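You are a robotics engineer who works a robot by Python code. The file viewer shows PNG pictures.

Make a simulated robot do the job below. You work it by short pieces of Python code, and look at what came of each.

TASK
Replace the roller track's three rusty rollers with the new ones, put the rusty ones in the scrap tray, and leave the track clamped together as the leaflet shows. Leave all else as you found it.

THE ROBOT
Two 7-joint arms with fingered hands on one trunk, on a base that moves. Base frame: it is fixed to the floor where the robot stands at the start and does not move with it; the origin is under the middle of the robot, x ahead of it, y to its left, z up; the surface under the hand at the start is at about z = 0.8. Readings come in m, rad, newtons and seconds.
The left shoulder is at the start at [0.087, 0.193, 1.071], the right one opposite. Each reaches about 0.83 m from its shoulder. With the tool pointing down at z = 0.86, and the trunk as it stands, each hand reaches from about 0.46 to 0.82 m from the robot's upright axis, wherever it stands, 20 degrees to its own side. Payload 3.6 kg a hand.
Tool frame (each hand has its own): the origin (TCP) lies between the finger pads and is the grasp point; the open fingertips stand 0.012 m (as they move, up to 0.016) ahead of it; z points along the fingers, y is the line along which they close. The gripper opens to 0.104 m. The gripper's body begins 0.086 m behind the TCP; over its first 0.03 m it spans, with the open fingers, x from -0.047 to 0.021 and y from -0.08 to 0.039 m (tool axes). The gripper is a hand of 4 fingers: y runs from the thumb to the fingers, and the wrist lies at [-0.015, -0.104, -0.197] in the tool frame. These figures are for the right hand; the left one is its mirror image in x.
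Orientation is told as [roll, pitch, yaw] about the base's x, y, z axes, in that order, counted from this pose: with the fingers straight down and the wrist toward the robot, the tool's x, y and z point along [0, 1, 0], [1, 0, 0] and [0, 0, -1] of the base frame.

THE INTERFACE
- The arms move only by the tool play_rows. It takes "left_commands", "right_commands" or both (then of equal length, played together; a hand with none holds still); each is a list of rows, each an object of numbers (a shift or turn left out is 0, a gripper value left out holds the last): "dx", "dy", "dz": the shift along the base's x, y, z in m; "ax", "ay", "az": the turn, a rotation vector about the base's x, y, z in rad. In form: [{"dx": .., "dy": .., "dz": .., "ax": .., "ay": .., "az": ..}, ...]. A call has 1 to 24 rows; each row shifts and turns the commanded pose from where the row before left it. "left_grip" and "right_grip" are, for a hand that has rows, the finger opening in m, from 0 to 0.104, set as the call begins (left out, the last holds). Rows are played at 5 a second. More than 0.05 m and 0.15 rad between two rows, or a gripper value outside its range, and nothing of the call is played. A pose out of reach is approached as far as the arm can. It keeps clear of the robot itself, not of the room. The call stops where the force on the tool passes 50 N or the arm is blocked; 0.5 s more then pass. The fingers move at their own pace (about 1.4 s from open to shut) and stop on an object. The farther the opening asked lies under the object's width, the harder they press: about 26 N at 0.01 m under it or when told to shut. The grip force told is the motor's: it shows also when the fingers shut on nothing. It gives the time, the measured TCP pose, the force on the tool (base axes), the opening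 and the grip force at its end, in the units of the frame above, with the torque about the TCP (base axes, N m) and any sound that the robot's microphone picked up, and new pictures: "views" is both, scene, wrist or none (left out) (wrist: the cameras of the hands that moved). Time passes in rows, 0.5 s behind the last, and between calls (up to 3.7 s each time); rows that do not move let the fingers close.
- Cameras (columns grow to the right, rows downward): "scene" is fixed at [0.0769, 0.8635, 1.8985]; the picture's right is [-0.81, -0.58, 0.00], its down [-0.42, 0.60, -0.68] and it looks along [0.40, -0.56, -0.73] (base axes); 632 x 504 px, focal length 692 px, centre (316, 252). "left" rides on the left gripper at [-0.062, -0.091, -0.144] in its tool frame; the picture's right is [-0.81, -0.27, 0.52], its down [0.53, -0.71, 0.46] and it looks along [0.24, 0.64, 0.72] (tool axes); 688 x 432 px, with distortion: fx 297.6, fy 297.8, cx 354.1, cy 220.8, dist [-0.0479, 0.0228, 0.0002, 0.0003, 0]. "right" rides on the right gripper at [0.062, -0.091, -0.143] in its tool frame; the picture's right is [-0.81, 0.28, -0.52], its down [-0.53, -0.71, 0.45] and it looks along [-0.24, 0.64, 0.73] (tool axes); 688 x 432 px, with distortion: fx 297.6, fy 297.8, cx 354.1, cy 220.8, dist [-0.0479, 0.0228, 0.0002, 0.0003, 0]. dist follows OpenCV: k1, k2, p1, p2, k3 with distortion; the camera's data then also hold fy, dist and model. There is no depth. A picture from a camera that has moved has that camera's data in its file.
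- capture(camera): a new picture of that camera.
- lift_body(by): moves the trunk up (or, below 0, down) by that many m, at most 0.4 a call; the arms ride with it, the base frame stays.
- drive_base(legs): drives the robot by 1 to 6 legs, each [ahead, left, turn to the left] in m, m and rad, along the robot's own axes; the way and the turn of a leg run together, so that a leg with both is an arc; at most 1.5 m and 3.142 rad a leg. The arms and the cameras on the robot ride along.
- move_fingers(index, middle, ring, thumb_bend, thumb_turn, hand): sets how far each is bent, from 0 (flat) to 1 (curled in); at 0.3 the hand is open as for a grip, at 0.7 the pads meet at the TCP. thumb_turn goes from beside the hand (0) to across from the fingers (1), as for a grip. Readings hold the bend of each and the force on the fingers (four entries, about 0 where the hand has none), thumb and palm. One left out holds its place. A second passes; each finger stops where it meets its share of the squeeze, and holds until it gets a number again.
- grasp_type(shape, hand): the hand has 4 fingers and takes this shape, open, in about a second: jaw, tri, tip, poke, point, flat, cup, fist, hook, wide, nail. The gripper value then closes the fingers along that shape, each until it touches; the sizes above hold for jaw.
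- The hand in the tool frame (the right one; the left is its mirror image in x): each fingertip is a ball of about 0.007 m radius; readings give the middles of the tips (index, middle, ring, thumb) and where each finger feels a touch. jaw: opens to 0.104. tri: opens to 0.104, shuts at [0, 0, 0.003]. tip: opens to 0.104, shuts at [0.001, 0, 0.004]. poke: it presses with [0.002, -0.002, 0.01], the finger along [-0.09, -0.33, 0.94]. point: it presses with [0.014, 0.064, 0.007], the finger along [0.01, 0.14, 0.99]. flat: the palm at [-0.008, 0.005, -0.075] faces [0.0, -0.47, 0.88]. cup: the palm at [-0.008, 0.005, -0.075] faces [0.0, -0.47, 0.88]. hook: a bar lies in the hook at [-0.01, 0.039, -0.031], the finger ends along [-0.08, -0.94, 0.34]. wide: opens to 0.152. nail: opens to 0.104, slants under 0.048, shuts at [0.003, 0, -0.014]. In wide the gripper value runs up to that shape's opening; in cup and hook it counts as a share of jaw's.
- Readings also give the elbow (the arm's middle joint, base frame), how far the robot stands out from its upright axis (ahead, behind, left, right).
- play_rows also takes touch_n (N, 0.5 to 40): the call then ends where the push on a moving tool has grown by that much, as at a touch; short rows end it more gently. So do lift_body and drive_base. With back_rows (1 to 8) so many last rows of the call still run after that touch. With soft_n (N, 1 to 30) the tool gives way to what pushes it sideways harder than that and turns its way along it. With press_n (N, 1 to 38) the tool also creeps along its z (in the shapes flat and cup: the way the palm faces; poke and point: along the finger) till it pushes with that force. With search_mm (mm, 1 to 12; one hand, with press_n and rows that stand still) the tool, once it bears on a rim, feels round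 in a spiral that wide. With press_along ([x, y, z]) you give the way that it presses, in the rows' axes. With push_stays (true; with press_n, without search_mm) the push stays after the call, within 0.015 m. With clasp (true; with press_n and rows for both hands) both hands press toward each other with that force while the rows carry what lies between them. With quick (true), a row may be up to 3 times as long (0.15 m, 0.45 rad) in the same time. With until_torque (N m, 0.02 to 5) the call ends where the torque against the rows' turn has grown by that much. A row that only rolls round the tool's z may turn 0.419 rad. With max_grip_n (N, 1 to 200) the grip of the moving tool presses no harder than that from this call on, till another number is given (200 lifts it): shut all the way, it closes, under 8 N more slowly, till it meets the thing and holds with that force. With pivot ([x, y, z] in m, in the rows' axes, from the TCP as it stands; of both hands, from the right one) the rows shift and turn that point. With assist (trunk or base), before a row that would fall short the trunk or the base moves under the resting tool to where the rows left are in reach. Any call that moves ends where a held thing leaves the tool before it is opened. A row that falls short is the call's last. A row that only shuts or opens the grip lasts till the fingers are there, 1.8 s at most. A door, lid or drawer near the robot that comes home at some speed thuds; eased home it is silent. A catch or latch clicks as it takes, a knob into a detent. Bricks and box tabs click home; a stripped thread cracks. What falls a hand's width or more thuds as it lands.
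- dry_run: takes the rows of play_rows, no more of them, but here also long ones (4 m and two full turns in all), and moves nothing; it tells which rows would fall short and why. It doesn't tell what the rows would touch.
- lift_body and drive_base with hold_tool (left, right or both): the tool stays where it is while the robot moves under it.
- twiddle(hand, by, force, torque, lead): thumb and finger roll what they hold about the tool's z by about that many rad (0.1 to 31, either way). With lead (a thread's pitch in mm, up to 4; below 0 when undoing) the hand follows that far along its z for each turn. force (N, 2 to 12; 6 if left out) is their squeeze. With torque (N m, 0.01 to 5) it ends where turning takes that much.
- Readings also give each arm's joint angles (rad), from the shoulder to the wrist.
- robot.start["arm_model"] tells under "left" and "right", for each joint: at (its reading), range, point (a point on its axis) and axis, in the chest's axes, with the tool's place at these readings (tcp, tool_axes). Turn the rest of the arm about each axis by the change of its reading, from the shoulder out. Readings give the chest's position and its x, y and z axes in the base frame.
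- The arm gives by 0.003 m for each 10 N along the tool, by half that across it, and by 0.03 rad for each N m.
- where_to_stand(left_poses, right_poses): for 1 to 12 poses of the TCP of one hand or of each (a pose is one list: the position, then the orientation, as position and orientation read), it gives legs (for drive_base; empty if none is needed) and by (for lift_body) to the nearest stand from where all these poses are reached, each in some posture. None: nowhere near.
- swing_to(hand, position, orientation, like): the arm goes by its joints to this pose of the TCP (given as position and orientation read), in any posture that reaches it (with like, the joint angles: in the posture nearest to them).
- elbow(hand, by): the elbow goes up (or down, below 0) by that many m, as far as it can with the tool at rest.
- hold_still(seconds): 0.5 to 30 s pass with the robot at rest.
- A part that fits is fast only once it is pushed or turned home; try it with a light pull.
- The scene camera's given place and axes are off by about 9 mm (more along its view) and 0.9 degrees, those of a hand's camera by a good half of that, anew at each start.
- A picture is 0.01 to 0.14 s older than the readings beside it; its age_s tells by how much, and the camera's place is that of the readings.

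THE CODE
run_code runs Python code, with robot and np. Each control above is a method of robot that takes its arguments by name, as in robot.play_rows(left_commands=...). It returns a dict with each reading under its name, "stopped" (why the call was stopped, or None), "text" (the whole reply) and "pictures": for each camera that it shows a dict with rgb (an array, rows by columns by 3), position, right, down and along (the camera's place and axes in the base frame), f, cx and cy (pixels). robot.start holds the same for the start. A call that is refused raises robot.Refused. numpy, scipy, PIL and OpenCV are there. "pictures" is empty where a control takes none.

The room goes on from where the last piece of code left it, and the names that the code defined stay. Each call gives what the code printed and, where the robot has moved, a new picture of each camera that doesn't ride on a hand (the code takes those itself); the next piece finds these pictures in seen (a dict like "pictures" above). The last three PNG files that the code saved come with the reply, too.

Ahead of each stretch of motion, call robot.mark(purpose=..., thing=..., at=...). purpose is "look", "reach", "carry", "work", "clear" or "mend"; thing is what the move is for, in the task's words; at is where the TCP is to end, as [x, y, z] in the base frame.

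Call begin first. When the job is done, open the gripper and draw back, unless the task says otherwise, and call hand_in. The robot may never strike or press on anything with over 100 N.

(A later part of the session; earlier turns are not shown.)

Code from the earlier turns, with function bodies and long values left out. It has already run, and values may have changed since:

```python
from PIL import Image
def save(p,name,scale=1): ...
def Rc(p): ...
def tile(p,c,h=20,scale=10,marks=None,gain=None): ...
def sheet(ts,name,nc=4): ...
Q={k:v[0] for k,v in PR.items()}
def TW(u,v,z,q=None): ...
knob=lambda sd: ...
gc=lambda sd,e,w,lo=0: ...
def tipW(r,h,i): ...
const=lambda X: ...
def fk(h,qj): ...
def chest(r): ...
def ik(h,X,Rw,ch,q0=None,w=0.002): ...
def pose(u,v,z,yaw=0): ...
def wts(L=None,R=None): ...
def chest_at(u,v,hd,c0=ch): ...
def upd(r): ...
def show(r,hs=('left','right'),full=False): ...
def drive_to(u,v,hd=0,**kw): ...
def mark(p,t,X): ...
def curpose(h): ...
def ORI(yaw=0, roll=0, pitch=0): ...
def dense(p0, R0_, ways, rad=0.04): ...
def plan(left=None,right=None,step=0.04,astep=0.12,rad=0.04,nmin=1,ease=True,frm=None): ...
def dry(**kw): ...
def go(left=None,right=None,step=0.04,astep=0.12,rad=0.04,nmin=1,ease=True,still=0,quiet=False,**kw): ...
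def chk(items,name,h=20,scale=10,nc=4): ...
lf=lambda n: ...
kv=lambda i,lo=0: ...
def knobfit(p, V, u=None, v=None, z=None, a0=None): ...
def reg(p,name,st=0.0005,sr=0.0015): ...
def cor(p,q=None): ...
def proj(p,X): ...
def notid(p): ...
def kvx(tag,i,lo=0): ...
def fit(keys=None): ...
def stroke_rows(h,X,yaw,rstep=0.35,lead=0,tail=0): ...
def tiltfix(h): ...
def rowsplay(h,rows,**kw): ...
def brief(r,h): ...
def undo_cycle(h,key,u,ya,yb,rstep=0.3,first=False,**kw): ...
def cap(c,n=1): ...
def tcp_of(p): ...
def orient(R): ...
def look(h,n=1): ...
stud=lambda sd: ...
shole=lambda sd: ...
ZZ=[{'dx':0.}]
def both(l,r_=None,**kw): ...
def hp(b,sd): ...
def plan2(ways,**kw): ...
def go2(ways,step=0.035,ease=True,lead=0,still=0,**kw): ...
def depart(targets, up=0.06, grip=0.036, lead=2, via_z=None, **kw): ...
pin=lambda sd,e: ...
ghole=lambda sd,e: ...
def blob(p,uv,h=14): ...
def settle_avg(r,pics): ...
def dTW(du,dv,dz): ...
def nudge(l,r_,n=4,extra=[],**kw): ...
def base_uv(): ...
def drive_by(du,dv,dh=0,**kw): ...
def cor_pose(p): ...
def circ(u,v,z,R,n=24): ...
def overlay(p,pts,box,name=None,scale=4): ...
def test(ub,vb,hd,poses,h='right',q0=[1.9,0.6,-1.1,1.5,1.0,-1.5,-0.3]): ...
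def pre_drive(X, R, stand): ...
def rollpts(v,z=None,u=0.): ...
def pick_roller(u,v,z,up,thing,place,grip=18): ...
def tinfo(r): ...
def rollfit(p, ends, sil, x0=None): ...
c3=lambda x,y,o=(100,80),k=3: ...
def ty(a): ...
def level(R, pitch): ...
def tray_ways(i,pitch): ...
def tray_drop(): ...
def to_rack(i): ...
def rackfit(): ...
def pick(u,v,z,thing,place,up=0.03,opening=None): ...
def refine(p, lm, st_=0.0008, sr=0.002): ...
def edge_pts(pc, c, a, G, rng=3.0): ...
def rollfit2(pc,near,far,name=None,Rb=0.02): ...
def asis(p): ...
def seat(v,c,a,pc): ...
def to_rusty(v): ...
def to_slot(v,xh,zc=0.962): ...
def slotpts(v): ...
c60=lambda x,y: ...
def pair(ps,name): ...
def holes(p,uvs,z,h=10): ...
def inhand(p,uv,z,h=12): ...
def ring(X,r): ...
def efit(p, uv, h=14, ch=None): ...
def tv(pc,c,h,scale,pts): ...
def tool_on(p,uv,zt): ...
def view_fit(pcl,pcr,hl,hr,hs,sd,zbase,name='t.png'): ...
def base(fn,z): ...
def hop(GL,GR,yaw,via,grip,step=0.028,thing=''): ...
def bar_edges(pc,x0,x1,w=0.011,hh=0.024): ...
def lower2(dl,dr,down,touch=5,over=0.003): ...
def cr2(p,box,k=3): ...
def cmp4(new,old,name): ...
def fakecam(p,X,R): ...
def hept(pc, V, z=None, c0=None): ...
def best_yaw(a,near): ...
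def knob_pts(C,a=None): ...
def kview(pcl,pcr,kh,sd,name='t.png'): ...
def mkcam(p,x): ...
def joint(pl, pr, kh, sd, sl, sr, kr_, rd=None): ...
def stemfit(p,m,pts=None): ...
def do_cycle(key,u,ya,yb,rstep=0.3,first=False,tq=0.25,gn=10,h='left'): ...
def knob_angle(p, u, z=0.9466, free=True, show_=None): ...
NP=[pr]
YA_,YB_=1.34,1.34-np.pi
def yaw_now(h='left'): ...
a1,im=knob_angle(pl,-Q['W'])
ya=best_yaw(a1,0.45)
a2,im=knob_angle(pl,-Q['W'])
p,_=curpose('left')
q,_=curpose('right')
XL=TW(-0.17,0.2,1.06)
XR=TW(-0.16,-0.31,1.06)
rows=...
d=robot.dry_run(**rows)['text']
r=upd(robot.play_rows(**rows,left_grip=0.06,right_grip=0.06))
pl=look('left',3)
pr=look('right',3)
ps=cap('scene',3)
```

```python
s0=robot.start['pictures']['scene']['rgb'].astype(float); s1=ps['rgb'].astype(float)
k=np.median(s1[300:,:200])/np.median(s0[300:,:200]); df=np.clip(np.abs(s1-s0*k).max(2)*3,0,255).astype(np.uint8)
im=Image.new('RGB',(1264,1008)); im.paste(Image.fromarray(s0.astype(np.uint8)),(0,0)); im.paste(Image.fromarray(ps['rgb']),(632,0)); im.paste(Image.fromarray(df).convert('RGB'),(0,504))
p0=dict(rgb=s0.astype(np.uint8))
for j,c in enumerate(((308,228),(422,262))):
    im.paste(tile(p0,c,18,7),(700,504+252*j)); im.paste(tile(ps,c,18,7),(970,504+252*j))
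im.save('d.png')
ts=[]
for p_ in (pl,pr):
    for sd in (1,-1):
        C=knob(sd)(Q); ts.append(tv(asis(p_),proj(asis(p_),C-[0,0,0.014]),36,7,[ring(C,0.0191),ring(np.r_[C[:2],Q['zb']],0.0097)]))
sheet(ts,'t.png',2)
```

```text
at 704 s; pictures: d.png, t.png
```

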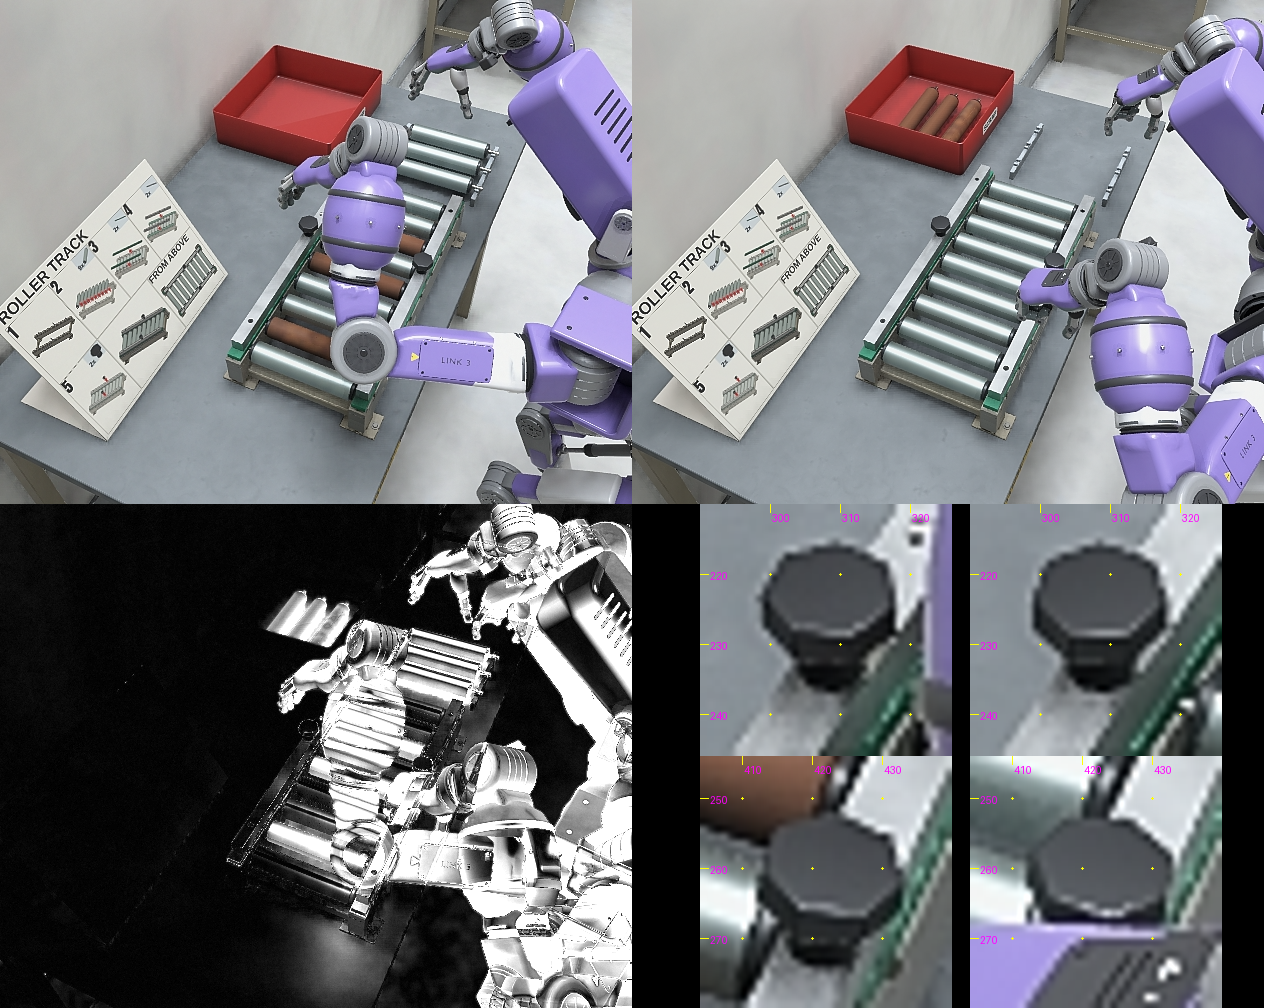

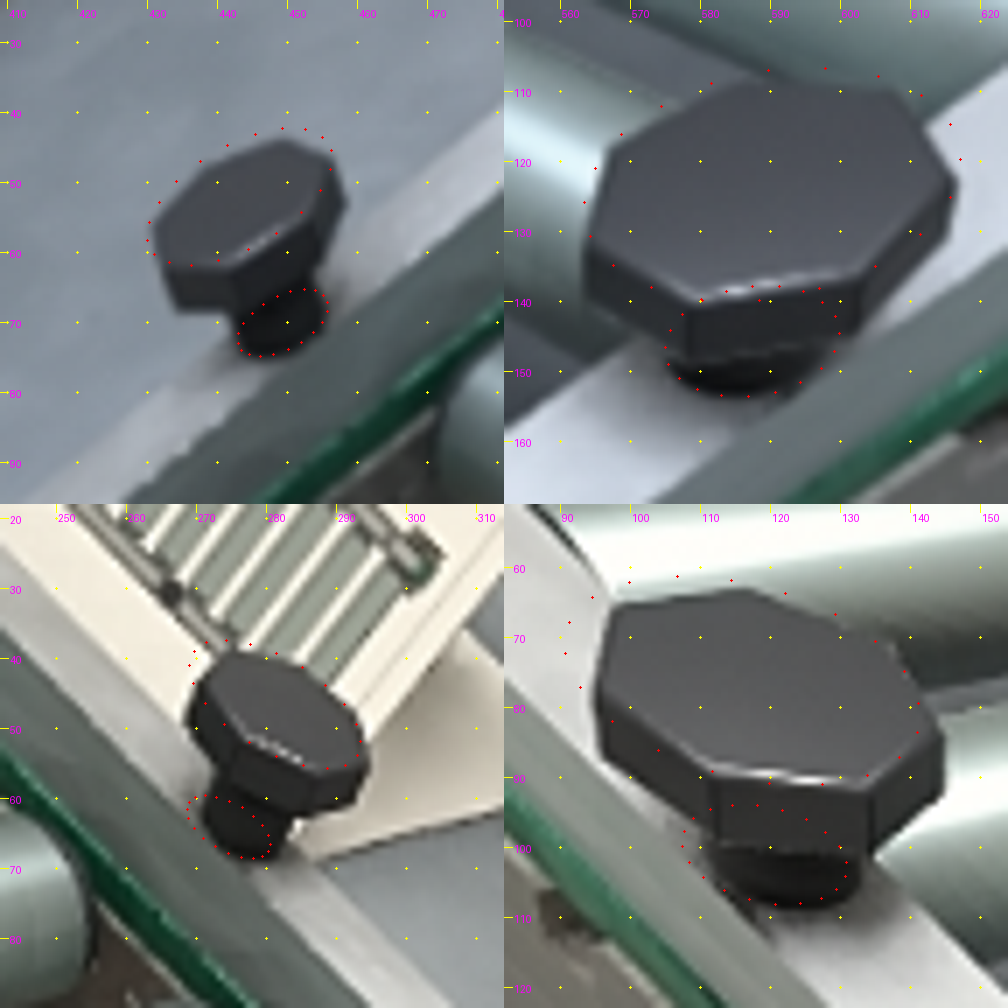

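Request:
hand_in()

```text
Handed in.
```

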